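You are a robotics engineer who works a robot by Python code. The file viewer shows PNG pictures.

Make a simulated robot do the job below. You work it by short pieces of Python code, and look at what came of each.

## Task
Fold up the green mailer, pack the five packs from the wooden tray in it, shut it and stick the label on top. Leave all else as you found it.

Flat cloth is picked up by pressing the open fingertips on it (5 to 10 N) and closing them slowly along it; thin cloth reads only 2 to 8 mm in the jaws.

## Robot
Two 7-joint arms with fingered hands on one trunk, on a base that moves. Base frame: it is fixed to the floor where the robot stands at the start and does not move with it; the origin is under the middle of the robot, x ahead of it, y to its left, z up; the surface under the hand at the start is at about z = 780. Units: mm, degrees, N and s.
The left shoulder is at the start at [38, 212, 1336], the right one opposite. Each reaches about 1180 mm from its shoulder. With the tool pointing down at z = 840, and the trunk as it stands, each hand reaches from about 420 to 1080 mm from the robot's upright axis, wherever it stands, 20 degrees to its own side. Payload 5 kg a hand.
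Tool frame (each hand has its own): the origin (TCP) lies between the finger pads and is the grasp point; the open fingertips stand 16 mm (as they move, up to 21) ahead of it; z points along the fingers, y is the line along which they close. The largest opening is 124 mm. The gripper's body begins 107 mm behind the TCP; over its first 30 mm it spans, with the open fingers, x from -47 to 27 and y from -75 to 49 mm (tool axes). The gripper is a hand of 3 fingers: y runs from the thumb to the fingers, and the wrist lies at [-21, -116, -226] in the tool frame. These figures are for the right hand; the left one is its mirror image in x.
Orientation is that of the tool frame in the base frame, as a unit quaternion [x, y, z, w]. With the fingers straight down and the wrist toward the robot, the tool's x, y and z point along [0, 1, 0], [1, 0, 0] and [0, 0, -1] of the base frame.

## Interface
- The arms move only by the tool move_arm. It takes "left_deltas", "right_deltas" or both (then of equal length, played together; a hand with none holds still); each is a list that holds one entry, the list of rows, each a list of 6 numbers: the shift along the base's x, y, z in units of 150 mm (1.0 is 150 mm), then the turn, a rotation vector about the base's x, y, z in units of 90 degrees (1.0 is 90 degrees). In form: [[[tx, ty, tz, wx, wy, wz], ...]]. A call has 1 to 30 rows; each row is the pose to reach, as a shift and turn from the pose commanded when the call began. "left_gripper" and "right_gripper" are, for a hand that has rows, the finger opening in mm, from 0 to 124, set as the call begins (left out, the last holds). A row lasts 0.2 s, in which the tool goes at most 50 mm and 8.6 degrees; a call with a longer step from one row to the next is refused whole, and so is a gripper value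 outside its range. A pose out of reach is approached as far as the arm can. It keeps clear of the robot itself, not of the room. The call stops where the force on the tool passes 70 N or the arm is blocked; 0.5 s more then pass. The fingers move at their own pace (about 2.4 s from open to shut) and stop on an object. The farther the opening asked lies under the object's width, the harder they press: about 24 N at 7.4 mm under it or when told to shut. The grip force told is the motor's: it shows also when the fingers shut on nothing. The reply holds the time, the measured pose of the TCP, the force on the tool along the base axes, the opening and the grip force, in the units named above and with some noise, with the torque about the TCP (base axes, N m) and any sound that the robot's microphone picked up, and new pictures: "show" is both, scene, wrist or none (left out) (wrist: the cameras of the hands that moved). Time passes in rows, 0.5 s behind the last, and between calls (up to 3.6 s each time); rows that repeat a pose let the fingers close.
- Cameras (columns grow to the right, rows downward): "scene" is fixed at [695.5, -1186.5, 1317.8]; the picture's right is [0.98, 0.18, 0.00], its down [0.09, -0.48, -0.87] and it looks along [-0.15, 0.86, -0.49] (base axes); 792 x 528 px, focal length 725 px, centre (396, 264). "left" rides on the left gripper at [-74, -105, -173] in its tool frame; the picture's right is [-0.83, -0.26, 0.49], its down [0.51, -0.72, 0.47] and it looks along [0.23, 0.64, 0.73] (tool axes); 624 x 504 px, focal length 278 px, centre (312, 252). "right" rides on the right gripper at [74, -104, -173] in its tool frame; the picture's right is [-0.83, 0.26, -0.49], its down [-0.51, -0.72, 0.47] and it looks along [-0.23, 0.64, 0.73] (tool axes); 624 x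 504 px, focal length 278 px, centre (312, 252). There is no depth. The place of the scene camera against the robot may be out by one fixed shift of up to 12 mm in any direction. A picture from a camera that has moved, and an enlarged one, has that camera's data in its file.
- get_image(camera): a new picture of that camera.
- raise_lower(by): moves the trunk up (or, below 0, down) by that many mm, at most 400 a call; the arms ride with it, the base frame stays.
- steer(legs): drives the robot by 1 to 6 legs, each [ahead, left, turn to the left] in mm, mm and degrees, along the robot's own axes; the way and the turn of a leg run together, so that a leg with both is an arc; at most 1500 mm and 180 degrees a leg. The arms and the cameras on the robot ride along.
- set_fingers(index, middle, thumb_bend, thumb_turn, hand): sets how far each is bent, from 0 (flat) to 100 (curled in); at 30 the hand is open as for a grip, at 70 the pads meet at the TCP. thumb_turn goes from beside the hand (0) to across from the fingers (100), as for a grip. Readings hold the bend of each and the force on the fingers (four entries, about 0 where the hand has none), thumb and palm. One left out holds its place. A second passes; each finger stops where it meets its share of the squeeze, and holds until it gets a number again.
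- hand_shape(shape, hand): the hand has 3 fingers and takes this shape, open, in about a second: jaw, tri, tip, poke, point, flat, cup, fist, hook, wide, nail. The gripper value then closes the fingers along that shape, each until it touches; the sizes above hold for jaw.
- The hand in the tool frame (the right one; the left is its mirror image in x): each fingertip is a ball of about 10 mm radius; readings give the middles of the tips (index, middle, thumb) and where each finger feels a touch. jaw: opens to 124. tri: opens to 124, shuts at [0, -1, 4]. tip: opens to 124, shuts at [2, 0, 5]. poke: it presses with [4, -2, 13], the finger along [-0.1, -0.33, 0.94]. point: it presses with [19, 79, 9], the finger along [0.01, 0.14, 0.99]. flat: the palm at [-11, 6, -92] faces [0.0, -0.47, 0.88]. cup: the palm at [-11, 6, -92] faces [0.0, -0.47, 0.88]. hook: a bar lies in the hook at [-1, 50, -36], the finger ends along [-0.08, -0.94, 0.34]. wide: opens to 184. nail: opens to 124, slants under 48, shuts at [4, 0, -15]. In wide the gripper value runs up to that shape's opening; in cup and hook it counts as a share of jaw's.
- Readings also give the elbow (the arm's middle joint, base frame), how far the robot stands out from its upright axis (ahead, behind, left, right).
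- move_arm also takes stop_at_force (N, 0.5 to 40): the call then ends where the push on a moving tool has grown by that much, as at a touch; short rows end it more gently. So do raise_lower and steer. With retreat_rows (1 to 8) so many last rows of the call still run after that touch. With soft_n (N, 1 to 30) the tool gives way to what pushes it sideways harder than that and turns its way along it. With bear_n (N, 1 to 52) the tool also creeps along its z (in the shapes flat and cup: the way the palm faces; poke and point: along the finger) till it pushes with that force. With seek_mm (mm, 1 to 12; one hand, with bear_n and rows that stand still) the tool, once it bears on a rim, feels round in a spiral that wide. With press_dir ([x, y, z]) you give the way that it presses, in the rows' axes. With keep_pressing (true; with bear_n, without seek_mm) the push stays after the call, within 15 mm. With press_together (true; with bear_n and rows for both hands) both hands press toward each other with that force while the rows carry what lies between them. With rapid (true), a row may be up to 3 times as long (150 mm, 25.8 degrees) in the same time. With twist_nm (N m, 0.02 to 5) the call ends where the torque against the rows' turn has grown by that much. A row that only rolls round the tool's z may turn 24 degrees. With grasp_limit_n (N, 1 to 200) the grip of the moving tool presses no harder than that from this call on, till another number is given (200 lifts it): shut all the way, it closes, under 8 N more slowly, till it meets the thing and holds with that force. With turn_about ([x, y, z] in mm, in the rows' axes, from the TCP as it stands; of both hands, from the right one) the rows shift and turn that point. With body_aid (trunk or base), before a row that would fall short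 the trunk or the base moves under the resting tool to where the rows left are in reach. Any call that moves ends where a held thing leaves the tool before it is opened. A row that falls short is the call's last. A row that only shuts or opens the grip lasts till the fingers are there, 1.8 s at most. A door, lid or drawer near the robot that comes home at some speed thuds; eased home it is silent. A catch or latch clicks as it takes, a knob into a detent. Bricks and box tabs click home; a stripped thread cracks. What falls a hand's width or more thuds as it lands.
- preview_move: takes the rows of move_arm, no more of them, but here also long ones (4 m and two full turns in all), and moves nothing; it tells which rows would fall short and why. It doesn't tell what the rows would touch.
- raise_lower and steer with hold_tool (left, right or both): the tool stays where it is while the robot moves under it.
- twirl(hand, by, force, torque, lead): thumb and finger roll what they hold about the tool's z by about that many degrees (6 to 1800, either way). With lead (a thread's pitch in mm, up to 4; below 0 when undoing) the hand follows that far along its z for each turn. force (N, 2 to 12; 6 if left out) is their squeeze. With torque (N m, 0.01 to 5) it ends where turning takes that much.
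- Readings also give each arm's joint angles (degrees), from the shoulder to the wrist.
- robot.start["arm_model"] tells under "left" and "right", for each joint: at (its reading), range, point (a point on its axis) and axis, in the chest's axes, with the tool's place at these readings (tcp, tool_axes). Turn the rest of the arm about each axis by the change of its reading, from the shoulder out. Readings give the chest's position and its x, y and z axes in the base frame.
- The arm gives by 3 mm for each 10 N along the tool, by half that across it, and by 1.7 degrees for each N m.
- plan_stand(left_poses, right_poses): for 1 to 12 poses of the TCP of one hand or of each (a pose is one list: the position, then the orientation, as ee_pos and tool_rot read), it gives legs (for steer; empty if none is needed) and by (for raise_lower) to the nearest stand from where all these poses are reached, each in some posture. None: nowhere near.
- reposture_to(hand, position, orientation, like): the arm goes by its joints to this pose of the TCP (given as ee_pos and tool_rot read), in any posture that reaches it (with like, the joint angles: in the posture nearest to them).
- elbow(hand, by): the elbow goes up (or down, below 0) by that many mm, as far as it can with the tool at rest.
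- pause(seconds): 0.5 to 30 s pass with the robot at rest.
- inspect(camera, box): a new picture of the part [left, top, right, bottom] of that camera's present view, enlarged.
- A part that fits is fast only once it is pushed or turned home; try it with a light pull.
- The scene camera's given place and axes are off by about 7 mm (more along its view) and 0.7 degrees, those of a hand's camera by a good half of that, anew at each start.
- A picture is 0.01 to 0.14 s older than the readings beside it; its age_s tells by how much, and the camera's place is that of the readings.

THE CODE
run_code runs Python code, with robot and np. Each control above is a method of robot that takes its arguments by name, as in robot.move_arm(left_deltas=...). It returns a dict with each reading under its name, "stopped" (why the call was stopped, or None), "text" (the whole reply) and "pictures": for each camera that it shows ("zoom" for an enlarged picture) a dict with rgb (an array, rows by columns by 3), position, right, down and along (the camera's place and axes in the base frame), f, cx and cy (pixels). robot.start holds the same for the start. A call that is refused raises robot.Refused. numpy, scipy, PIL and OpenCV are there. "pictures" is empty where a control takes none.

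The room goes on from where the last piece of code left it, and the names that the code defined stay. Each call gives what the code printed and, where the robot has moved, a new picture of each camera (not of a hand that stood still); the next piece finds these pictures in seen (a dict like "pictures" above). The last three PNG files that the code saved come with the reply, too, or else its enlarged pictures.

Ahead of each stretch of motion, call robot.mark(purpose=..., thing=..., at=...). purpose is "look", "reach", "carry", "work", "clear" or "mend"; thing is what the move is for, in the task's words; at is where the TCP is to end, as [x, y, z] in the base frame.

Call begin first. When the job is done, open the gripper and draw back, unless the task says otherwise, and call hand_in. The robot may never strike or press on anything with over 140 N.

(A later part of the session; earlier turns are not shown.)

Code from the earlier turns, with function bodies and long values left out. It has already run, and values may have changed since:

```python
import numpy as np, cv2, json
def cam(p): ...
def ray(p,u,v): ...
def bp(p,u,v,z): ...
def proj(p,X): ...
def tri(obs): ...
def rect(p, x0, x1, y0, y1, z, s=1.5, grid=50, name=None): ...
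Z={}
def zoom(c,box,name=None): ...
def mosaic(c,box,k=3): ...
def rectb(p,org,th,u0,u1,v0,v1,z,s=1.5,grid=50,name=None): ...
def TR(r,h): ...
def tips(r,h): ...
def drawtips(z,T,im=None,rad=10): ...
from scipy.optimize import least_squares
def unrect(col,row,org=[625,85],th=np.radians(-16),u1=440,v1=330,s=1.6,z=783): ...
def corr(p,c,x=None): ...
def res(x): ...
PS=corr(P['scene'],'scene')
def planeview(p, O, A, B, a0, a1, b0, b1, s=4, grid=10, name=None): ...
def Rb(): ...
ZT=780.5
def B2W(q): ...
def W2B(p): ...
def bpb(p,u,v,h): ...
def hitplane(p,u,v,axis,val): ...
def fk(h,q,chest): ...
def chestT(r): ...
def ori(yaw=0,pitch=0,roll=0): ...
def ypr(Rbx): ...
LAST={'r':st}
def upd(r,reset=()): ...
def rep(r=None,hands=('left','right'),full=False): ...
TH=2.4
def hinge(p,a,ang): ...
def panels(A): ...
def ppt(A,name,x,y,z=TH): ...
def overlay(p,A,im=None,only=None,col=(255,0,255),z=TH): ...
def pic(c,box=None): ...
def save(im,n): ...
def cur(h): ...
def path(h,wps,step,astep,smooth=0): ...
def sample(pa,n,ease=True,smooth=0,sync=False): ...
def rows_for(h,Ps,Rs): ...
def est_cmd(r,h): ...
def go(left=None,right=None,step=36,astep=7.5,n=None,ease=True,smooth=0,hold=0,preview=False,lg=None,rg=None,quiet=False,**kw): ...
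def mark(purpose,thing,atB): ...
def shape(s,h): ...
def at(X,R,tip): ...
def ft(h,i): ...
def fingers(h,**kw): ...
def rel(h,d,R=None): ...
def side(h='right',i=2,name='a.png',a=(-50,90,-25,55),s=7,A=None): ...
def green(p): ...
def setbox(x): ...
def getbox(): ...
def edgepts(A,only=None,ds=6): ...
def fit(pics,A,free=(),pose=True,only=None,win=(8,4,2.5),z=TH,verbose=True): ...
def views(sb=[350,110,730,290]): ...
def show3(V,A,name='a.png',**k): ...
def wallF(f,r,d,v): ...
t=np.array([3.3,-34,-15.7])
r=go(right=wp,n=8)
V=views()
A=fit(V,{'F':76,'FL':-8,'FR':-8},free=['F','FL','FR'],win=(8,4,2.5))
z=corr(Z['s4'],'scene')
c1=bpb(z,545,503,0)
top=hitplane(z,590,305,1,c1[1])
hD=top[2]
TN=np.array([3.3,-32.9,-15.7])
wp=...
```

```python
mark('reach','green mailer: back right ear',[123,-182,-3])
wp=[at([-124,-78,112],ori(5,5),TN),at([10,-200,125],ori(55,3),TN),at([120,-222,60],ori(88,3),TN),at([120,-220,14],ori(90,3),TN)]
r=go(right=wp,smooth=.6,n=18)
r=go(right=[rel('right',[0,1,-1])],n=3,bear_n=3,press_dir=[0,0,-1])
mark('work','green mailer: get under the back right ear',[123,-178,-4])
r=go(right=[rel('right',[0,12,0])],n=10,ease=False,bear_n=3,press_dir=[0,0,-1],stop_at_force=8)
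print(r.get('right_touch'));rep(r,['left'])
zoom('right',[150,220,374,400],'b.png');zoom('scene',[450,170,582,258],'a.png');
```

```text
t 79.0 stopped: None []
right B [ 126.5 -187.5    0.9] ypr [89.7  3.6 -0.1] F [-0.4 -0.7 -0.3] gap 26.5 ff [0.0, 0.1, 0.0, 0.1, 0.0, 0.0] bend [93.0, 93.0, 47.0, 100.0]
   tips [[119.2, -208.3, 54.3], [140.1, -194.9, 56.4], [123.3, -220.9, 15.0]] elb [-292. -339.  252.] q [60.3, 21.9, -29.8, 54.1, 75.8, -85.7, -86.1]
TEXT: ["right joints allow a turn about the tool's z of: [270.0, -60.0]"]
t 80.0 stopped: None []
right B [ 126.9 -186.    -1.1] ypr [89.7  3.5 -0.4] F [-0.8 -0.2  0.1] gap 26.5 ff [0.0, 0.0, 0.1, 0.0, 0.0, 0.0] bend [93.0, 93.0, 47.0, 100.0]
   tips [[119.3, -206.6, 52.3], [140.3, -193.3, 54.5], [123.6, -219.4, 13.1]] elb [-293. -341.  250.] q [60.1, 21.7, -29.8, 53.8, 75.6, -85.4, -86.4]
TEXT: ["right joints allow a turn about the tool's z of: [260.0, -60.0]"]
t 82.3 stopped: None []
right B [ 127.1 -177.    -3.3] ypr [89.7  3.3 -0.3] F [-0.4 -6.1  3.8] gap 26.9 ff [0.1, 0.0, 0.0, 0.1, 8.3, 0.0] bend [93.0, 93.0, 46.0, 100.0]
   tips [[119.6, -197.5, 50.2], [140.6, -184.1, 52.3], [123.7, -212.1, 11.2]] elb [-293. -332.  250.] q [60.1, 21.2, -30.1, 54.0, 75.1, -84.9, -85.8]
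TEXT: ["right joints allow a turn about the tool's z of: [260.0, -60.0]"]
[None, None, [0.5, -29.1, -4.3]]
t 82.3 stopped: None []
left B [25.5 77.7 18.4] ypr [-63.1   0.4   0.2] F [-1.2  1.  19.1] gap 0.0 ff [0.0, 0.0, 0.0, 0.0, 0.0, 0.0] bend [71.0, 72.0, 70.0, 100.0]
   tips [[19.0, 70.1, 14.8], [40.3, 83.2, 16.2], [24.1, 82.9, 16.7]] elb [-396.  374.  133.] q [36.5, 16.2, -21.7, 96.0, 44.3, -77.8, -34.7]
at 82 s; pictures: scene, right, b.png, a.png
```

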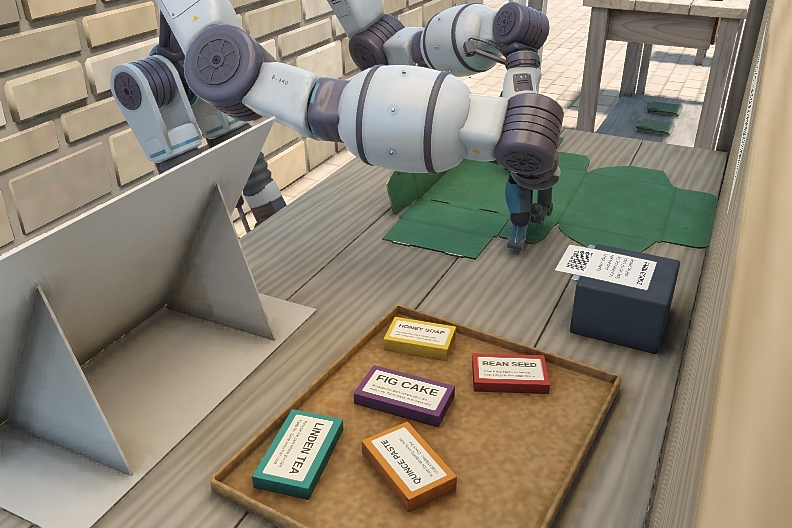

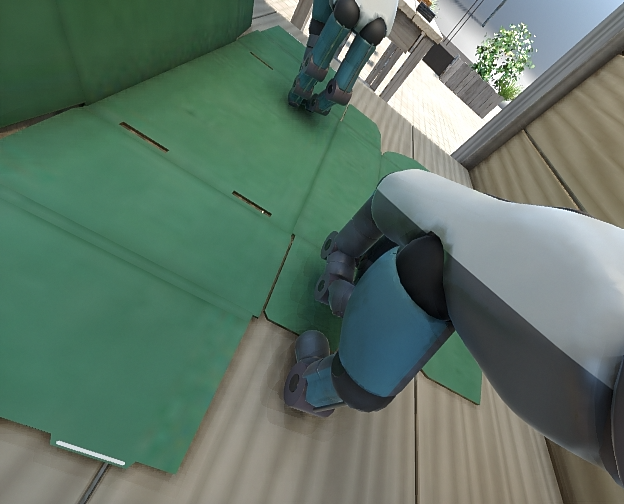

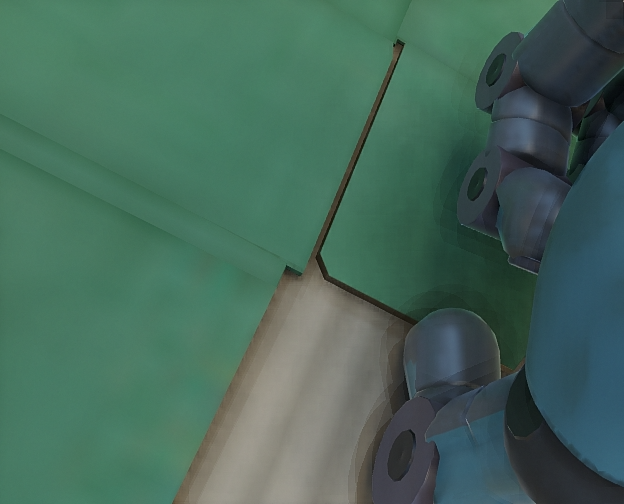

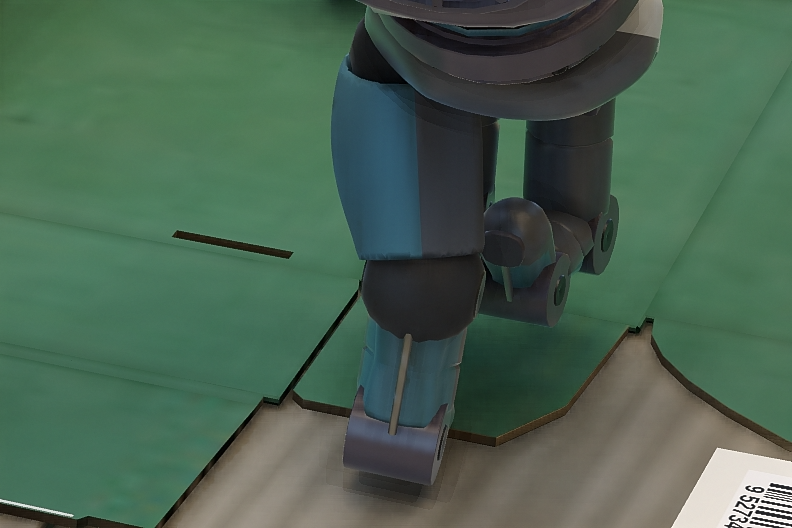

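```python
def arcpos(H,o,f,r,d=0):
    f=np.radians(f);o=np.array(o,float);z=np.array([0,0,1.])
    return np.array(H,float)+r*(o*np.cos(f)+z*np.sin(f))+d*(o*np.sin(f)-z*np.cos(f))
mark('work','green mailer: fold the back right ear',[125,-172,25])
notch=ft('right',2)+[0,7.5,8]
p,R=cur('right');n0=p+R@notch;print(n0)
H=np.array([n0[0],-125.5,n0[2]]);Rr=-125.5-n0[1]
wp=[at(arcpos(H,[0,-1,0],f,Rr),ori(90,3+13*f/22),notch) for f in np.linspace(2,22,8)]
r=go(right=wp,n=12,bear_n=7,press_dir=[0,1,0])
print(r.get('right_touch'));rep(r,['left'])
zoom('scene',[450,170,582,258],'a.png');
```

```text
[ 123.89818706 -203.22371174    2.45767924]
t 85.2 stopped: None []
right B [ 127.  -171.    30.8] ypr [90.3 16.   0.1] F [ 1.9 -7.2  1.7] gap 28.2 ff [0.0, 0.0, 0.0, 0.1, 7.8, 0.1] bend [93.0, 93.0, 45.0, 100.0]
   tips [[120.1, -202.8, 78.5], [141.0, -189.9, 83.4], [124.1, -209.3, 36.0]] elb [-293. -330.  255.] q [60.0, 20.8, -24.0, 51.0, 84.0, -89.0, -90.2]
TEXT: ["right joints allow a turn about the tool's z of: [280.0, -80.0]"]
[None, None, [-2.3, -26.6, -3.5]]
t 85.2 stopped: None []
left B [25.6 77.6 18.4] ypr [-63.1   0.4   0.2] F [-0.3  1.9 21.3] gap 0.0 ff [0.0, 0.1, 0.0, 0.0, 0.0, 0.0] bend [71.0, 72.0, 70.0, 100.0]
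   tips [[19.2, 70.0, 14.8], [40.4, 83.1, 16.2], [24.2, 82.8, 16.7]] elb [-396.  374.  133.] q [36.5, 16.2, -21.7, 96.0, 44.3, -77.8, -34.7]
at 85 s; pictures: scene, right, a.png
```

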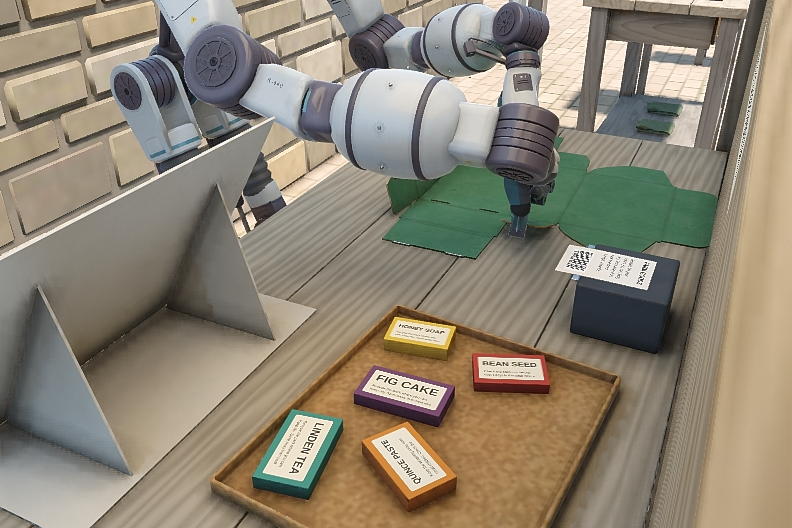

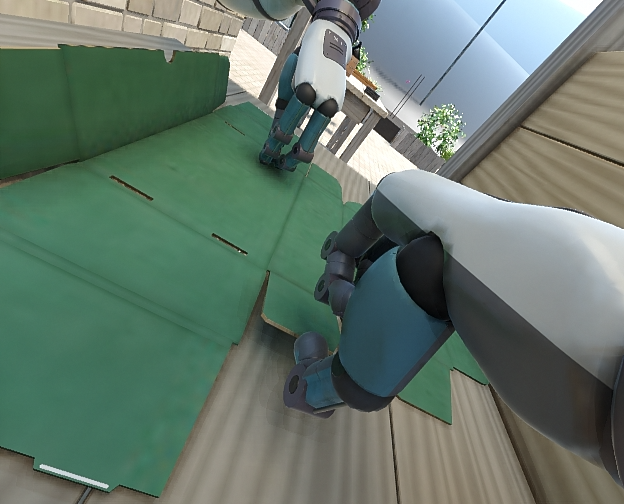

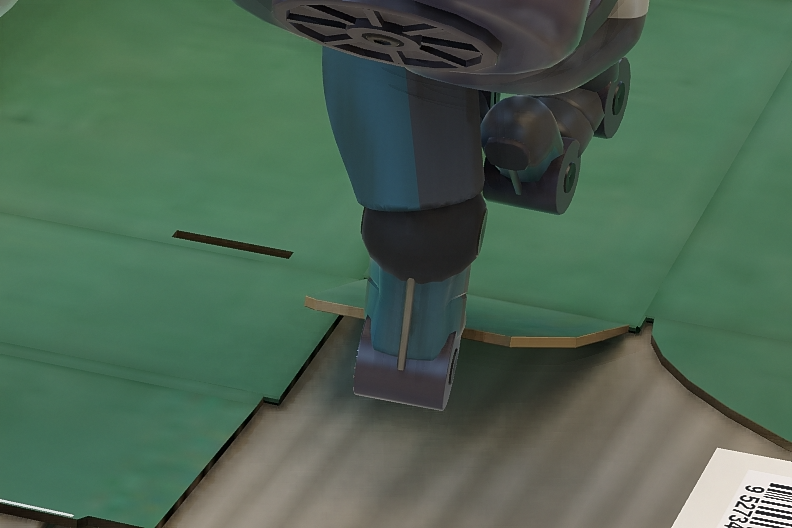

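```python
mark('work','green mailer: fold the back right ear',[126,-45,40])
notch=np.array([3.3,-27,-7.5]);p,R=cur('right');n0=p+R@notch
H=np.array([n0[0],-125.5,1.2]);o=[0,-1,0]
Rr=np.linalg.norm(n0-H);f0=np.degrees(np.arctan2(n0[2]-1.2,-125.5-n0[1]));print(Rr,f0)
Rr=min(Rr,78.8)
t=np.array([3.3,-33.3,-15.7])
wp=[at(arcpos(H,o,f,Rr),ori(90,16),notch) for f in np.linspace(f0+6,70,6)]
wp+=[at(arcpos(H,o,f,r_,d),ori(90,pt),t) for f,r_,d,pt in((80,83,11,14),(90,76,12.5,11),(98,71,12.5,8),(108,69,12.3,5),(120,68,12.3,5))]
r=go(right=wp,n=16,smooth=.05)
r=go(right=[at(arcpos(H,o,f,68,12.3),ori(90,5),t) for f in(128,136,144,152,160)],n=10,ease=False,stop_at_force=5)
def angle_of(h,i,H,o,d=12.3):
    c=W2B(tips(LAST['r'],h))[i]-H;x=c@np.array(o,float);rr=np.hypot(x,c[2]);return np.degrees(np.arctan2(c[2],x)+np.arcsin(d/rr)),rr
print(angle_of('right',2,H,o))
```

```text
77.75282743373398 21.588133058526264
t 89.4 stopped: None []
right B [126.1 -65.1  54. ] ypr [90.   5.2 -0.1] F [0.  0.7 1.3] gap 26.9 ff [0.0, 0.1, 0.0, 0.0, 0.7, 0.1] bend [93.0, 93.0, 47.0, 100.0]
   tips [[118.9, -87.4, 106.8], [139.8, -73.9, 109.2], [123.5, -99.8, 67.0]] elb [-283. -297.  243.] q [60.2, 16.6, -31.1, 63.0, 73.1, -85.4, -74.1]
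TEXT: ["right joints allow a turn about the tool's z of: [210.0, -100.0]"]
t 91.9 stopped: None []
right B [127.3 -28.7  24.6] ypr [89.9  5.2 -0.1] F [ 0.4 -0.7  1. ] gap 26.8 ff [0.1, 0.1, 0.1, 0.0, 0.7, 0.0] bend [93.0, 93.0, 47.0, 100.0]
   tips [[120.1, -51.0, 77.4], [141.0, -37.6, 79.8], [124.6, -63.5, 37.6]] elb [-280. -270.  234.] q [59.5, 13.7, -32.4, 60.5, 71.4, -82.4, -74.8]
TEXT: ["right joints allow a turn about the tool's z of: [260.0, -100.0]"]
(np.float64(159.44564283396005), np.float64(71.9330010398894))
at 92 s; pictures: scene, right
```

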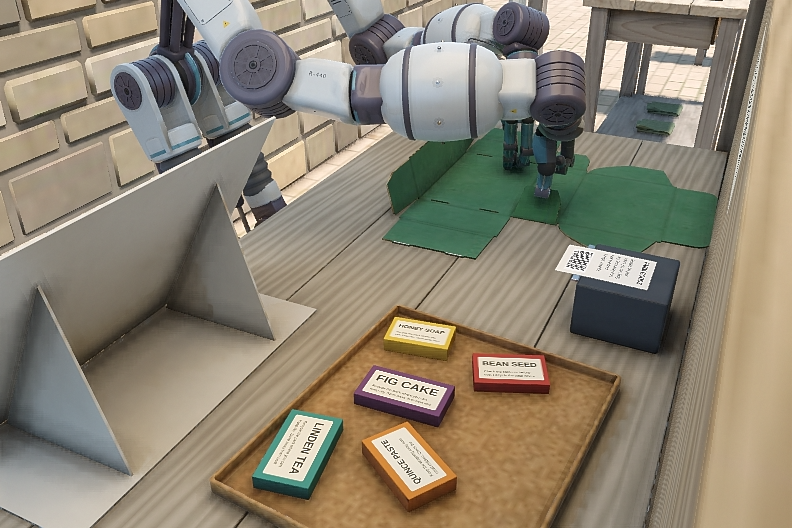

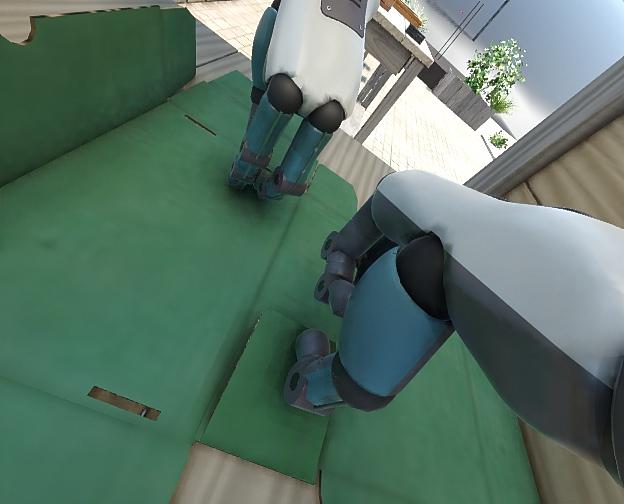

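```python
mark('reach','green mailer: front right ear',[-175,-190,50])
wp=[at(arcpos(H,o,135,72,12.5),ori(90,5),TN),at(arcpos(H,o,112,95,13),ori(85,5),TN),at([60,-165,135],ori(60,5),TN),at([-120,-185,135],ori(15,5),TN),at([-205,-185,112],ori(0,5),TN)]
r=go(right=wp,smooth=.7,n=19)
r=fingers('right',index=54,middle=55)
V=views();A=fit(V,{'F':76,'FL':-8,'FR':-8,'KR':85},free=['KR'],pose=False,only=['KR'],win=(25,10,4));A=fit(V,A,free=['KR','F','FR','K']);show3(V,A)
```

```text
t 96.6 stopped: None []
right B [-173.7 -187.8   98.4] ypr [0.2 5.  0.1] F [-0.7  0.1  0.3] gap 26.6 ff [0.0, 0.1, 0.0, 0.0, 0.1, 0.0] bend [93.0, 93.0, 47.0, 100.0]
   tips [[-195.8, -180.9, 151.3], [-182.3, -201.7, 153.6], [-208.4, -185.3, 111.5]] elb [-678. -371.  131.] q [5.5, 27.6, -8.4, 138.0, 11.7, -80.1, 22.8]
TEXT: ["right joints allow a turn about the tool's z of: [110.0, -270.0]"]
[80.0, 80.0, 47.0, 100.0] [[10.1, 0.1, -26.4], [-13.9, 7.7, -29.9], [2.6, -33.4, -16.1]] [0.0, 0.0, 0.0, 0.0, 0.0, 0.0] None
box [635.83  80.87 -13.95] {'KR': np.float64(82.6)} n [23, 29, 17] med 1.0
box [636.61  80.59 -13.77] {'KR': np.float64(82.3), 'F': np.float64(76.5), 'FR': np.float64(-9.5), 'K': np.float64(-0.3)} n [362, 206, 182] med 0.62
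at 98 s; pictures: scene, right, a.png, b.png
```

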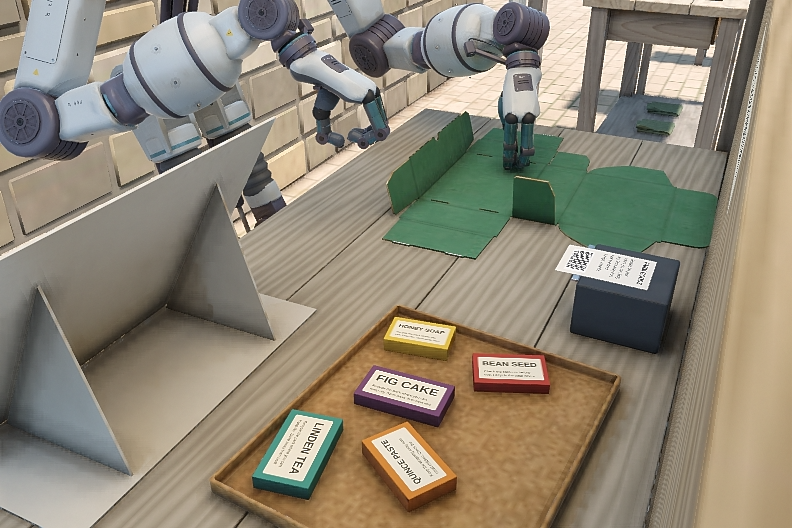

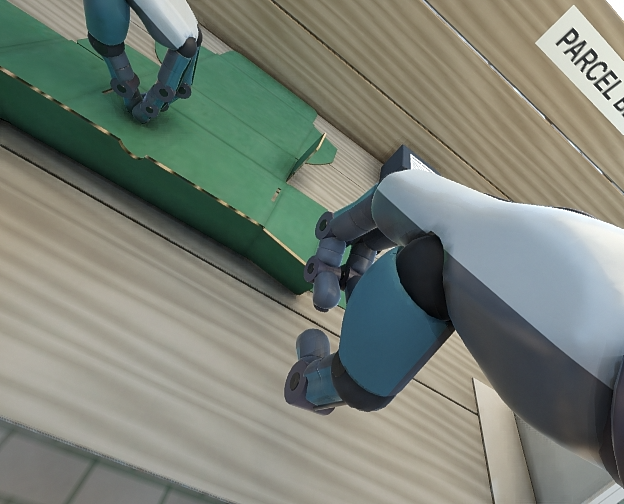

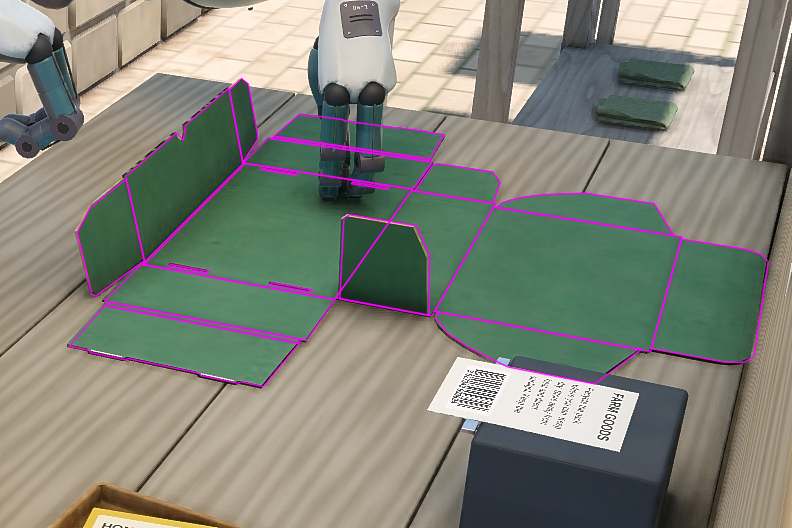

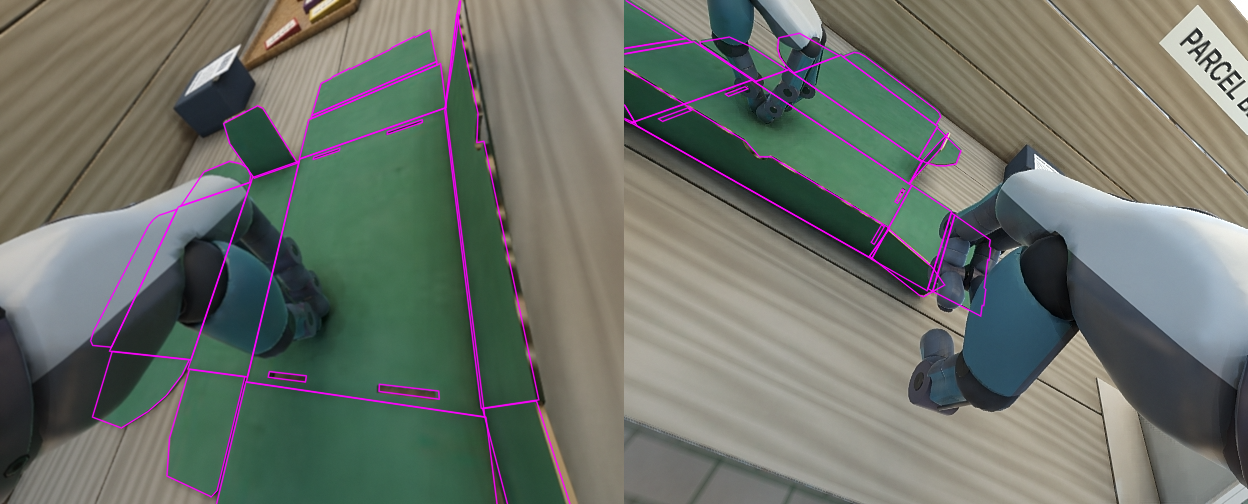

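```python
TI=np.array([8,34,5.]);Rf=ori(0,5)
r=go(right=[at([-138,-180,40],Rf,TI)],n=7)
print(r['right_fingertips'])
if abs(r['right_bend'][0]-54)>3: r=upd(robot.pause(seconds=0.7));print(r['right_fingertips'])
TI=ft('right',0)
mark('work','green mailer: fold the front right ear',[-76,-92,42])
wp=[at(x,Rf,TI) for x in([-105,-184,40],[-70,-180,40],[-48,-160,40],[-41,-130,40],[-41,-84,40])]
r=go(right=wp,n=13,smooth=.2)
V=views();A=fit(V,{'F':76,'FL':-8,'FR':135,'KR':82},free=['FR','F'],pose=False,only=['FR','F','FL'],win=(12,6,3));show3(V,A)
```

```text
t 99.8 stopped: None []
right B [-173.4 -186.4   39.8] ypr [0. 5. 0.] F [ 0.3 -0.7  0.3] gap 42.3 ff [0.1, 0.0, 0.0, 0.0, 0.1, 0.0] bend [67.0, 65.0, 47.0, 100.0]
   tips [[-151.2, -177.1, 42.5], [-150.2, -202.6, 44.1], [-208.1, -183.8, 52.9]] elb [-706. -357.  128.] q [2.1, 26.4, -9.8, 132.7, 8.6, -71.9, 22.3]
TEXT: ["right joints allow a turn about the tool's z of: [50.0, -280.0]"]
[[9.3, 22.4, -0.8], [-16.2, 23.5, -2.3], [2.6, -33.4, -16.1]]
[[9.1, 31.3, 3.4], [-15.1, 31.6, 3.7], [2.6, -33.4, -16.1]]
t 103.6 stopped: None []
right B [ -80.5 -101.4   45.9] ypr [-2.6  6.4  0.3] F [-29.3 -29.1  11.2] gap 44.1 ff [24.7, 16.9, 0.1, 0.1, 0.0, 0.0] bend [62.0, 55.0, 47.0, 100.0]
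   tips [[-57.4, -95.6, 44.5], [-48.0, -118.0, 44.2], [-115.3, -97.2, 58.2]] elb [-596. -277.   92.] q [16.0, 15.9, -19.6, 122.9, -1.9, -76.9, 24.7]
TEXT: ["right joints allow a turn about the tool's z of: [110.0, -250.0]"]
box [636.61  80.59 -13.77] {'FR': np.float64(133.7), 'F': np.float64(81.2)} n [3, 5, 6] med 0.59
at 104 s; pictures: scene, right, left, a.png, b.png
```

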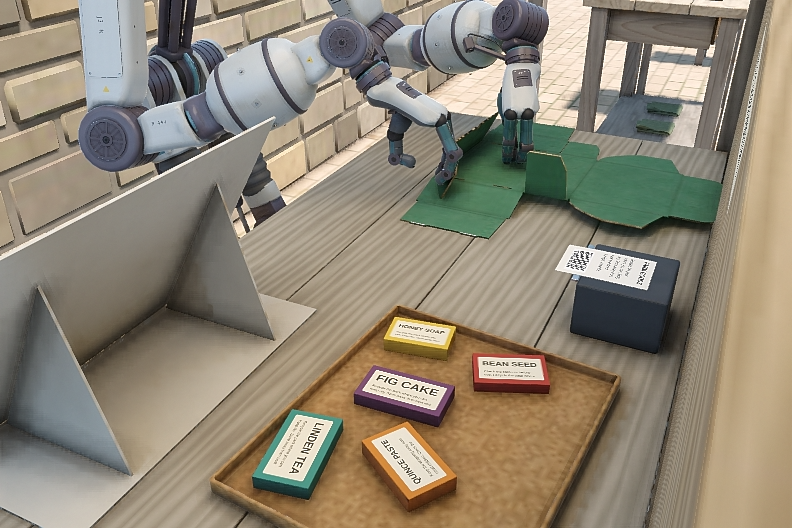

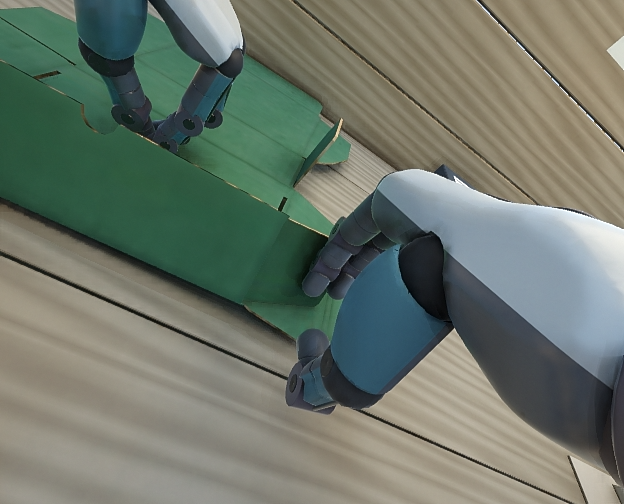

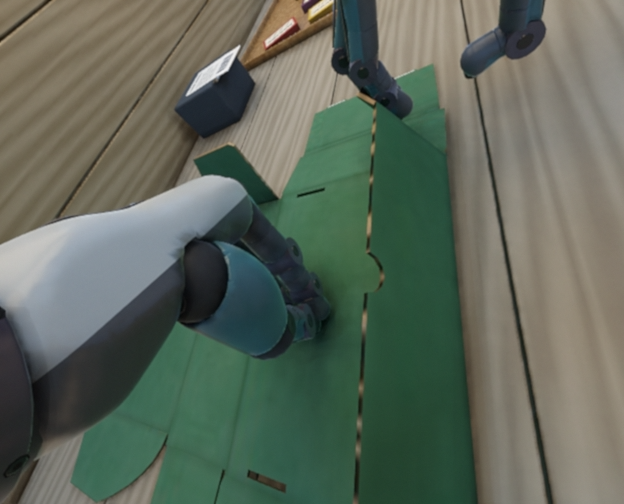

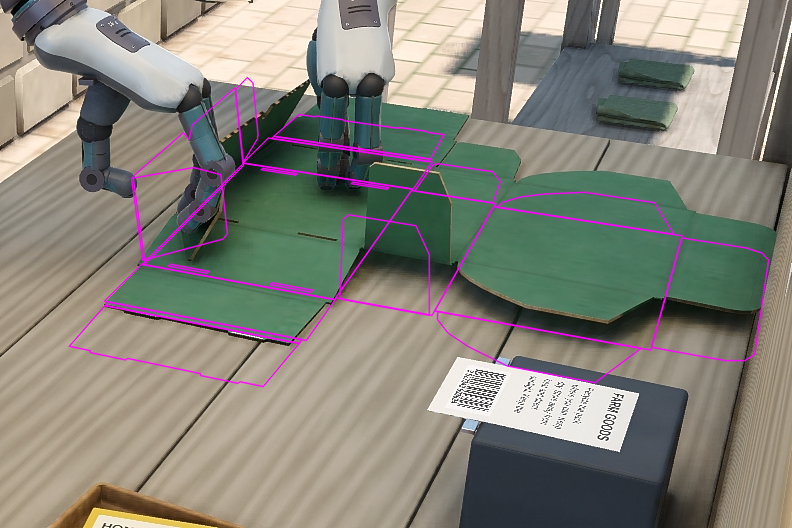

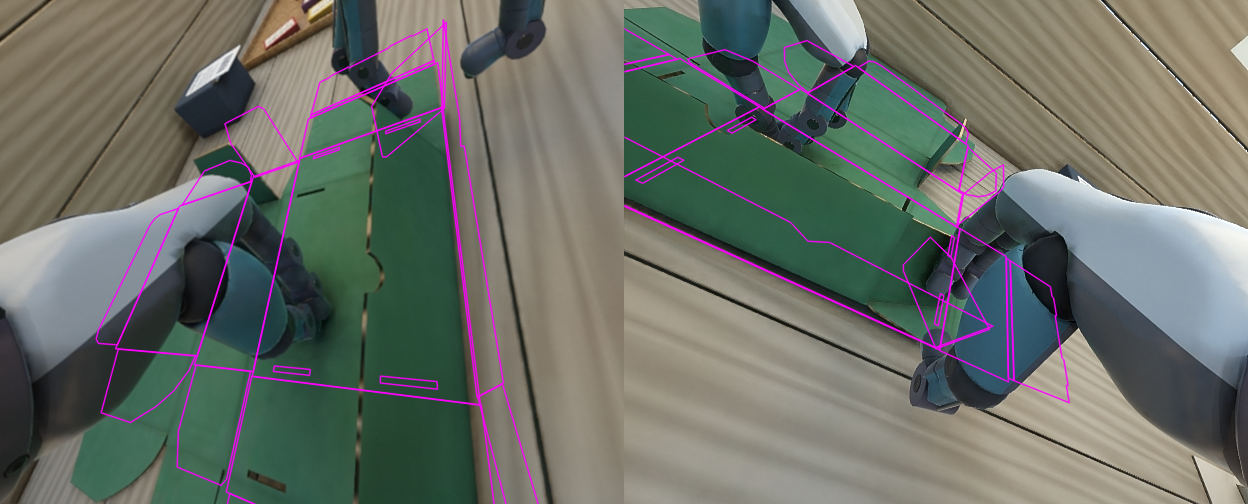

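```python
rep(LAST['r'],['left'])
mark('mend','green mailer: take the load off the front ear',[-180,-135,50])
r=go(right=[at([-75,-112,45],Rf,TI),at([-145,-135,50],Rf,TI)],n=8,smooth=.1)
rep(r,['left'])
zoom('scene',[350,90,740,290],'a.png');
```

```text
t 103.6 stopped: None []
left B [24.3 80.5 24.6] ypr [-63.4  -0.3   0.5] F [-0.4 12.  20.6] gap 0.0 ff [0.0, 0.0, 0.0, 0.1, 0.0, 0.0] bend [72.0, 72.0, 71.0, 100.0]
   tips [[16.4, 76.1, 21.8], [39.4, 85.7, 21.3], [24.7, 87.6, 22.6]] elb [-393.  377.  133.] q [36.9, 16.5, -21.7, 96.5, 44.1, -78.7, -34.3]
t 105.7 stopped: None []
right B [-177.3 -143.4   50.1] ypr [ 0.2  5.4 -0. ] F [-0.3 -0.1 -0.2] gap 55.5 ff [0.0, 0.0, 0.0, 0.0, 0.0, 0.1] bend [54.0, 56.0, 47.0, 100.0]
   tips [[-143.6, -135.4, 47.9], [-145.2, -160.8, 49.6], [-212.0, -140.9, 63.0]] elb [-694. -330.  112.] q [3.6, 23.2, -14.3, 134.4, 3.3, -75.3, 23.4]
TEXT: ["right joints allow a turn about the tool's z of: [40.0, -280.0]"]
t 105.7 stopped: None []
left B [24.5 80.2 17.4] ypr [-63.1  -0.1   0.5] F [-3.1  3.7 21.6] gap 0.0 ff [0.0, 0.1, 0.0, 0.0, 43.9, 0.0] bend [71.0, 72.0, 71.0, 100.0]
   tips [[16.4, 74.0, 13.1], [40.0, 85.1, 13.8], [24.3, 85.3, 15.2]] elb [-393.  378.  131.] q [36.7, 16.3, -21.9, 96.1, 43.9, -78.0, -34.4]
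at 106 s; pictures: scene, right, left, a.png
```

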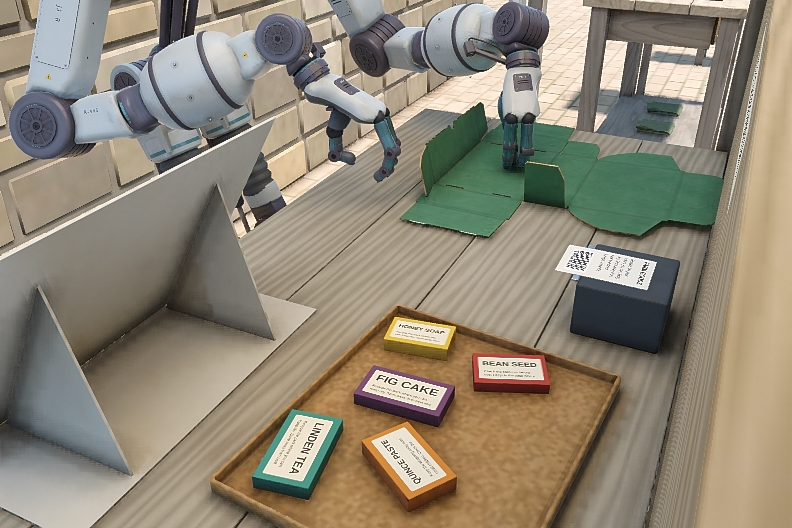

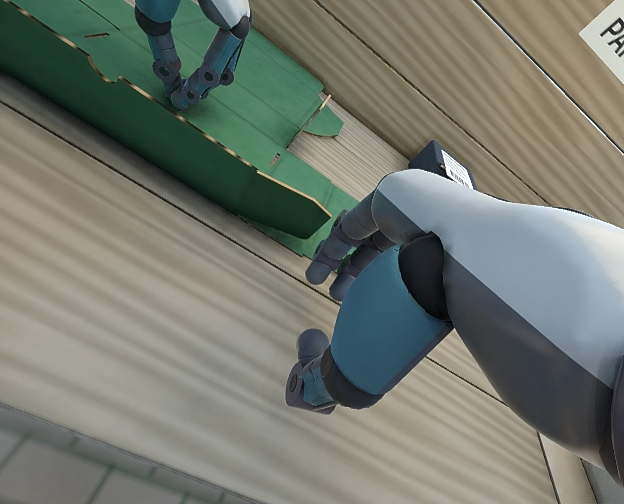

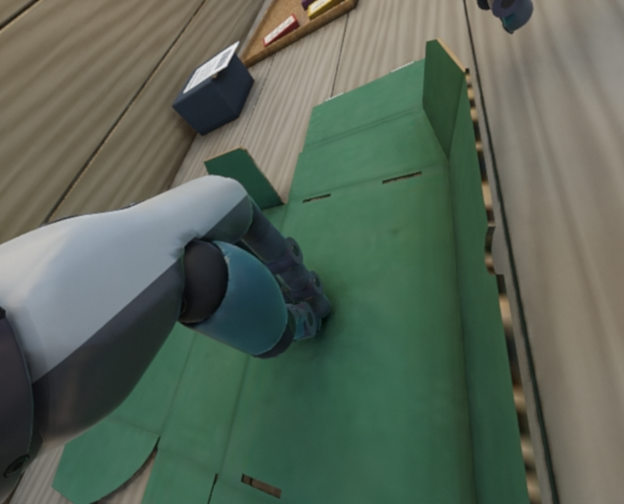

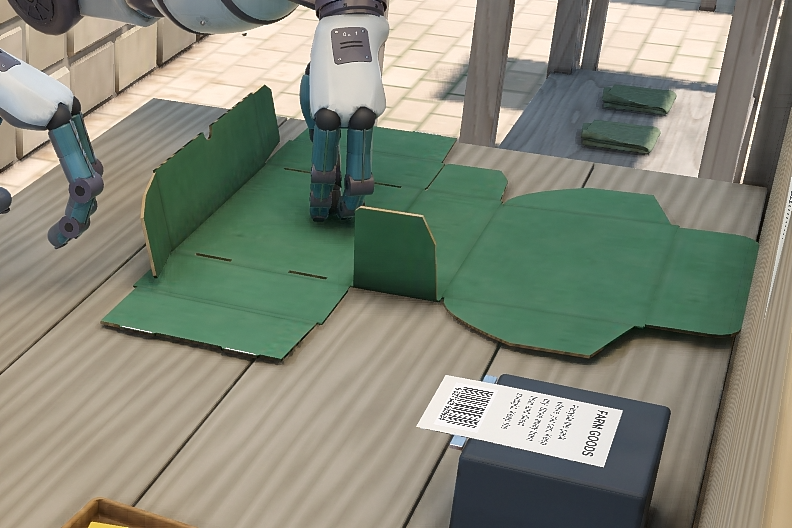

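```python
z=pic('scene',[350,90,740,290])
a=bp(z,213.5,257.5,783);b=bp(z,308,274,783);d=b-a;th_=np.degrees(np.arctan2(d[1],d[0]));m=(a+b)/2
print(a,b,th_)
setbox([m[0]-121.6*np.sin(np.radians(th_)),m[1]+121.6*np.cos(np.radians(th_)),th_])
SB=[350,90,740,290]
V=views(SB);A=fit(V,{'F':76,'FL':-8,'FR':35,'KR':82},free=['KR','F','FR','FL'],win=(14,8,4));A=fit(V,A,free=['KR','F','FR','FL','K','lid','T','R','L','WR'],win=(6,3));show3(V,A)
rep()
zoom('scene',[620,150,752,238],'c.png');
```

```text
[581.87432183  44.48490393 783.        ] [667.76839358  23.02481158 783.        ] -14.027814394919094
box [655.46 149.44 -15.1 ] {'KR': np.float64(81.6), 'F': np.float64(77.5), 'FR': np.float64(50.5), 'FL': np.float64(-7.5)} n [293, 112, 191] med 0.95
box [655.97 148.9  -15.03] {'KR': np.float64(82.4), 'F': np.float64(77.0), 'FR': np.float64(52.7), 'FL': np.float64(-7.6), 'K': np.float64(1.1), 'lid': np.float64(1.7), 'T': np.float64(-10.8), 'R': np.float64(1.5), 'L': np.float64(0.4), 'WR': np.float64(-0.8)} n [332, 115, 194] med 0.75
t 105.7 stopped: None []
left B [21.7  9.8 17.4] ypr [-61.9  -0.1   0.5] F [-3.1  3.6 21.6] gap 0.0 ff [0.0, 0.1, 0.0, 0.0, 43.9, 0.0] bend [71.0, 72.0, 71.0, 100.0]
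   tips [[13.8, 3.4, 13.1], [37.1, 14.9, 13.8], [21.4, 14.8, 15.2]] elb [-402.  298.  131.] q [36.7, 16.3, -21.9, 96.1, 43.9, -78.0, -34.4]
right B [-175.1 -218.3   50.1] ypr [ 1.5  5.4 -0. ] F [-0.3 -0.1 -0.2] gap 55.5 ff [0.0, 0.0, 0.0, 0.0, 0.0, 0.1] bend [54.0, 56.0, 47.0, 100.0]
   tips [[-141.6, -209.5, 47.9], [-142.6, -234.9, 49.6], [-209.9, -216.5, 63.0]] elb [-687. -416.  112.] q [3.6, 23.2, -14.3, 134.4, 3.3, -75.3, 23.4]
at 106 s; pictures: a.png, b.png, c.png
```

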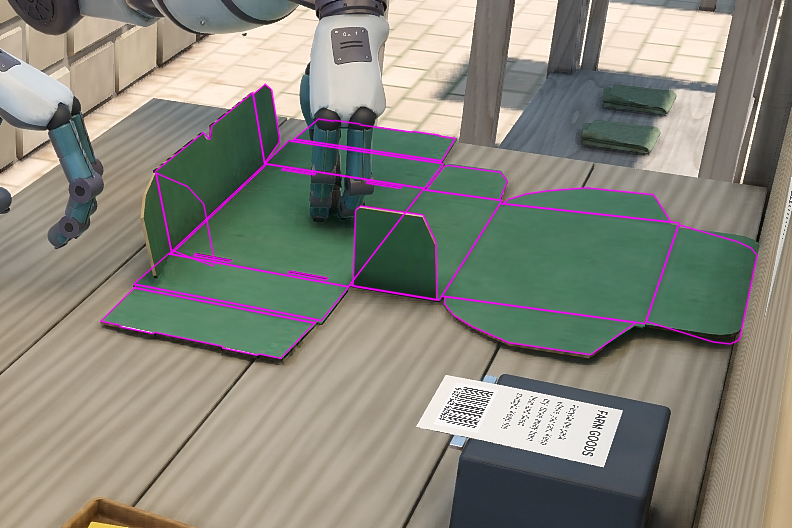

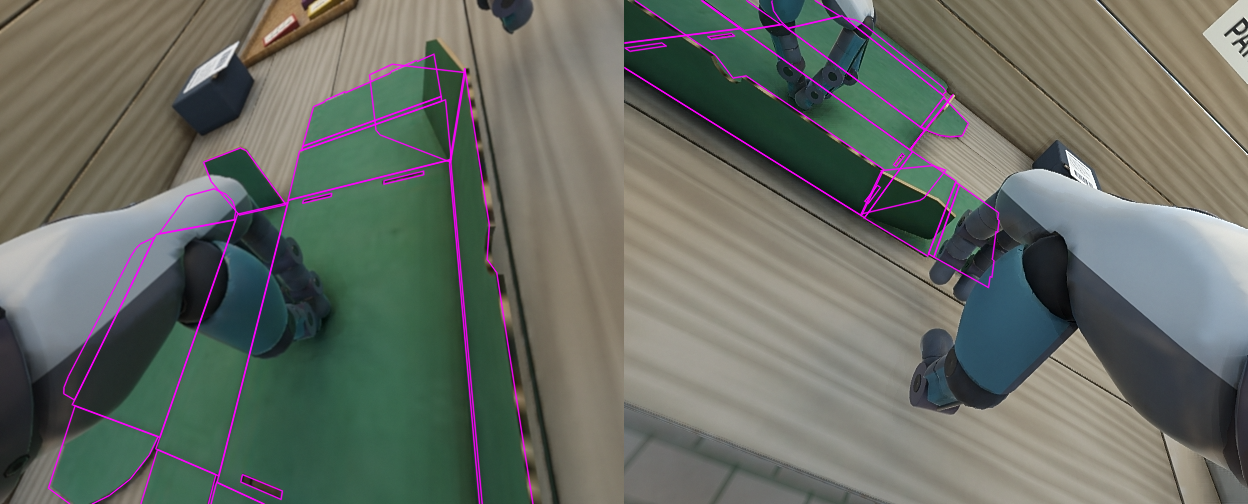

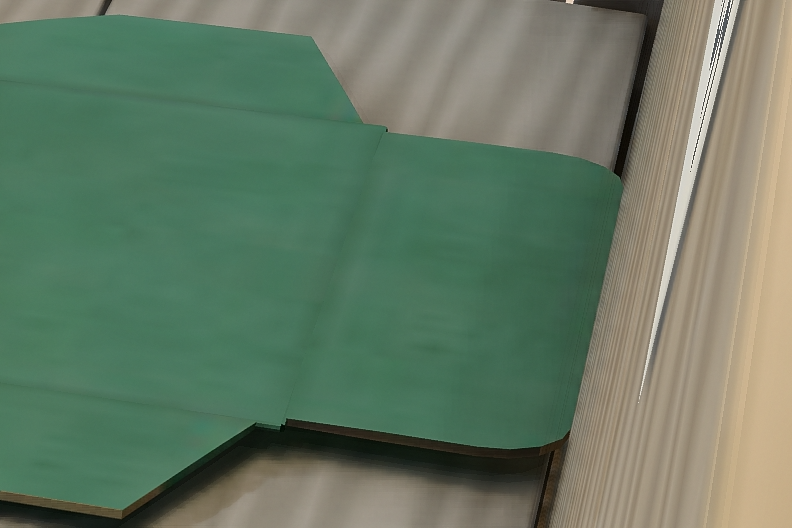

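```python
def finger_chain(mcp,L,tip):
    mcp=np.array(mcp,float);tip=np.array(tip,float)
    def pts(x):
        a=np.radians([x[0],x[0]-x[1],x[0]-1.83*x[1]]);P_=[mcp[1:]]
        for l,k in zip(L,a):P_.append(P_[-1]+l*np.array([np.sin(k),np.cos(k)]))
        return np.array(P_)
    s=least_squares(lambda x:pts(x)[-1]-tip[1:],[20,45],bounds=([-60,0],[90,120]));P_=pts(s.x);P_[-1]=tip[1:]
    xs=np.interp(np.r_[0,np.cumsum(L)],[0,sum(L)],[mcp[0],tip[0]]);return np.c_[xs,P_]
def hand_spheres(h,T):
    sg=1 if h=='right' else -1;T=np.array(T,float)*[sg,1,1];S=[];N=[]
    def cap(a,b,r0,r1,n):
        a=np.array(a,float);b=np.array(b,float);k=max(2,int(np.linalg.norm(b-a)/5))
        for t in np.linspace(0,1,k):S.append(np.r_[a+(b-a)*t,r0+(r1-r0)*t]);N.append(n)
    for n,m,L,t in(('index',(17,38,-93),(57,34,21),T[0]),('middle',(-22,42,-98),(60,36,21),T[1])):
        C=finger_chain(m,L,t)
        cap(C[0],C[1],12,11.5,n+'1');cap(C[1],C[2],11.5,10.5,n+'2');cap(C[2],C[3],10.5,10,n+'3')
    b=np.array([8,-35,-108.]);t=T[2]
    if t[2]<-10 and t[1]>-40 and abs(t[0])<10:
        ip=t+[0,-32,-6.5];mc=ip+[2,4,-38]
    else:
        ref=np.array([[-50,-58],[-63,-23],[-72,2.]])-b[1:];a=np.arctan2(t[1]-b[1],t[2]-b[2])-np.arctan2(*ref[2])
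        Rm=np.array([[np.cos(a),np.sin(a)],[-np.sin(a),np.cos(a)]]);q=ref@Rm.T+b[1:];mc=np.r_[t[0]*.5+4,q[0]];ip=np.r_[t[0]*.8+2,q[1]]
    cap(b,mc,19,15,'thumb1');cap(mc,ip,12,11.5,'thumb2');cap(ip,t,11,10.5,'thumb3')
    for x in(-17,10): cap((x,30,-103),(x-3,-60,-138),19,22,'palm')
    cap((-21,-68,-160),(-21,-85,-183),38,38,'flange');cap((-21,-116,-226),(-21,-116,-226),54,54,'wrist');cap((74,-104,-173),(20,-90,-180),16,12,'cam')
    S=np.array(S);S[:,0]*=sg;return S,N
def hs(h,pose=None,T=None):
    S,N=hand_spheres(h,LAST['r'][h+'_fingertips'] if T is None else T);p,R=cur(h) if pose is None else pose
    return np.c_[p+S[:,:3]@R.T,S[:,3]],N
def d_hands(a,b):
    D=np.linalg.norm(a[0][:,None,:3]-b[0][None,:,:3],axis=2)-a[0][:,3:]-b[0][None,:,3];i,j=np.unravel_index(D.argmin(),D.shape);return round(D[i,j],1),a[1][i],b[1][j]
def d_panel(a,M,poly):
    q=(a[0][:,:3]-M[:3,3])@M[:3,:3];c=np.array(poly,np.float32)
    d2=np.array([max(0,-cv2.pointPolygonTest(c,(float(x),float(y)),True)) for x,y in q[:,:2]]);dz=np.maximum(abs(q[:,2]-TH/2)-TH/2,0)
    D=np.hypot(d2,dz)-a[0][:,3];i=D.argmin();return round(D[i],1),a[1][i],np.round(q[i]).tolist()
def check(h,pose,A,T=None,other=True,lim=12,oT=None,opose=None):
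    a=hs(h,pose,T);out=[]
    for n,(M,poly) in panels(A).items():
        if n.startswith('slot'):continue
        d=d_panel(a,M,poly)
        if d[0]<lim:out.append((n,float(d[0]),d[1]))
    k=(a[0][:,2]-a[0][:,3]).argmin()
    if a[0][k,2]-a[0][k,3]<lim: out.append(('table',round(float(a[0][k,2]-a[0][k,3]),1),a[1][k]))
    if other:
        d=d_hands(a,hs('left' if h=='right' else 'right',opose,oT))
        if d[0]<50: out.append(('hand',float(d[0]),d[1],d[2]))
    return out
def drawhand(p,a,im):
    o,R,f,cx,cy=cam(p)
    for s in a[0][::2]:
        X=B2W(s[:3]);dep=(X-o)@R[2]
        if dep>60: q=proj(p,X);cv2.circle(im,(int(q[0]),int(q[1])),int(s[3]*f/dep),(255,255,0),1)
    return im
A['T']=-2;A=fit(V,{**A,'FR':15},free=['FR'],pose=False,only=['FR'],win=(10,5,3))
z=pic('scene',[280,0,580,200]);im=drawhand(z,hs('right'),overlay(z,A));save(drawhand(z,hs('left'),im),'a.png')
def earpos(wall,s,F,a,r,w,d):
    g=-1 if wall=='F' else 1;F=np.radians(F);a=np.radians(a)
    er=np.array([g*np.cos(F),0,np.sin(F)]);n=np.array([-g*np.sin(F),0,np.cos(F)]);o=np.array([0,s,0.])
    return np.array([g*84,s*125.5,1.2])+r*er+w*(np.cos(a)*o+np.sin(a)*n)+d*(np.sin(a)*o-np.cos(a)*n)
TT=ft('right',2)
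for a,yw in((15,15),(40,25),(65,30),(90,28),(105,24),(116,20)):
    ps=at(earpos('F',-1,77,a,19,60,12.2),ori(yw,20),TT);print(a,np.round(earpos('F',-1,77,a,19,60,12.2)),check('right',ps,{**A,'FR':a}))
```

```text
box [655.97 148.9  -15.03] {'FR': np.float64(14.3)} n [21, 15, 1] med 0.27
15 [ -85. -187.   21.] [('FR', 0.5, 'thumb3'), ('R', 6.2, 'thumb3'), ('table', 4.2, 'thumb2')]
40 [ -60. -179.   26.] [('FR', 0.5, 'thumb3'), ('R', 6.5, 'thumb2'), ('R2', 11.9, 'thumb2'), ('table', 9.9, 'thumb2')]
65 [ -40. -162.   31.] [('FR', 0.5, 'thumb3'), ('R', 10.8, 'thumb2')]
90 [ -30. -138.   33.] [('FR', 0.5, 'thumb3'), ('hand', 35.3, 'index1', 'index1')]
105 [ -29. -122.   33.] [('FR', 0.5, 'thumb3'), ('hand', 25.3, 'index1', 'index1')]
116 [ -31. -110.   33.] [('F', 11.6, 'thumb1'), ('FR', -7.0, 'thumb1'), ('hand', 18.6, 'index1', 'index1')]
at 106 s; pictures: a.png
```

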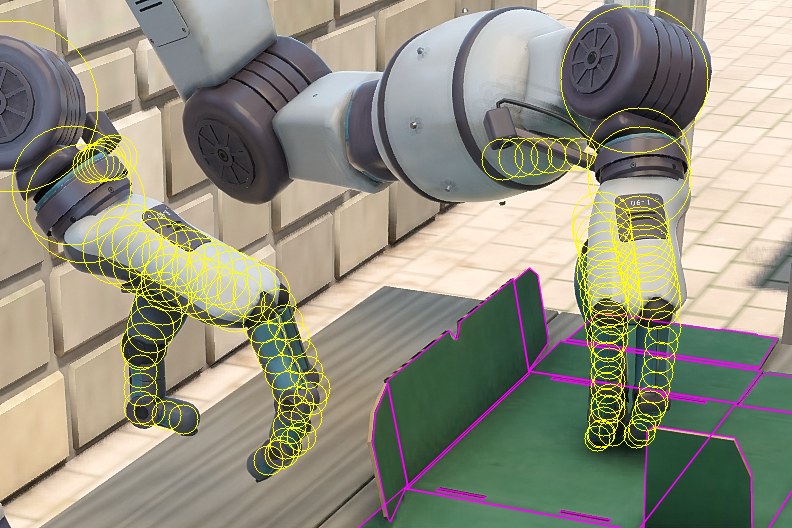

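```python
import inspect as _i
def hand_spheres_fix(f):
    def g(h,T):
        S,N=f(h,T);S=S.copy();m=np.array([n=='cam' for n in N]);S[m,1]-=6;S[m,2]-=12;S[m,3]+=3;return S,N
    return g
hand_spheres=hand_spheres_fix(hand_spheres)
def checkpath(h,wp,A,n=10,T=None,lim=8,**k):
    Ps,Rs=sample(path(h,wp,36,7.5),n,False)
    for i,(p,R) in enumerate(zip(Ps,Rs)):
        c=check(h,(p,R),A,T,lim=lim,**k)
        if c: print(i,np.round(p),c)
wp=[at([-165,-234,50],ori(3,10),TT),at([-112,-232,28],ori(8,18),TT),at([-99,-202,22],ori(13,20),TT),at([-92,-188,21.5],ori(15,20),TT)]
checkpath('right',wp,A)
mark('mend','green mailer: front right ear',[-62,-180,18])
r=go(right=wp,n=10,smooth=.3)
mark('work','green mailer: fold the front right ear',[0,-105,30])
wp=[at(earpos('F',-1,77,a,19,60,12.2),ori(yw,20),TT) for a,yw in((18,16),(30,21),(45,26),(60,30),(75,31),(90,30),(102,29),(114,28))]
r=go(right=wp,n=14,stop_at_force=7,ease=False)
V=views(SB);A1=fit(V,{**A,'FR':114},free=['FR','F'],pose=False,only=['FR','F','FL'],win=(12,6,3));show3(V,A1)
```

```text
8 [ -62. -195.   18.] [('table', 5.6, 'thumb2')]
9 [ -56. -181.   18.] [('FR', 6.9, 'thumb3'), ('table', 5.2, 'thumb2')]
t 108.3 stopped: None []
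right B [ -55.3 -177.9   17.1] ypr [15.1 20.2  0.2] F [0.  0.7 0.3] gap 55.5 ff [0.0, 0.0, 0.0, 0.1, 0.0, 0.0] bend [54.0, 56.0, 47.0, 100.0]
   tips [[-25.5, -161.7, 23.6], [-20.8, -186.7, 24.7], [-91.6, -185.1, 20.7]] elb [-624. -434.  116.] q [11.9, 25.1, -19.6, 118.3, 9.7, -48.1, 15.1]
TEXT: ["right joints allow a turn about the tool's z of: [30.0, -280.0]"]
t 113.3 stopped: None []
right B [  3.5 -97.3  29. ] ypr [28.  20.2  0. ] F [-0.2 -0.9 -0.1] gap 55.9 ff [0.0, 0.0, 0.0, 0.0, 0.6, 0.0] bend [54.0, 56.0, 47.0, 100.0]
   tips [[29.0, -74.8, 35.5], [39.1, -98.2, 36.7], [-30.3, -112.3, 32.6]] elb [-525. -428.  125.] q [25.5, 25.1, -29.8, 110.0, 20.9, -47.0, 7.4]
TEXT: ["right joints allow a turn about the tool's z of: [150.0, -260.0]"]
box [655.97 148.9  -15.03] {'FR': np.float64(112.0), 'F': np.float64(74.0)} n [43, 17, 84] med 0.32
at 113 s; pictures: scene, right, a.png, b.png
```

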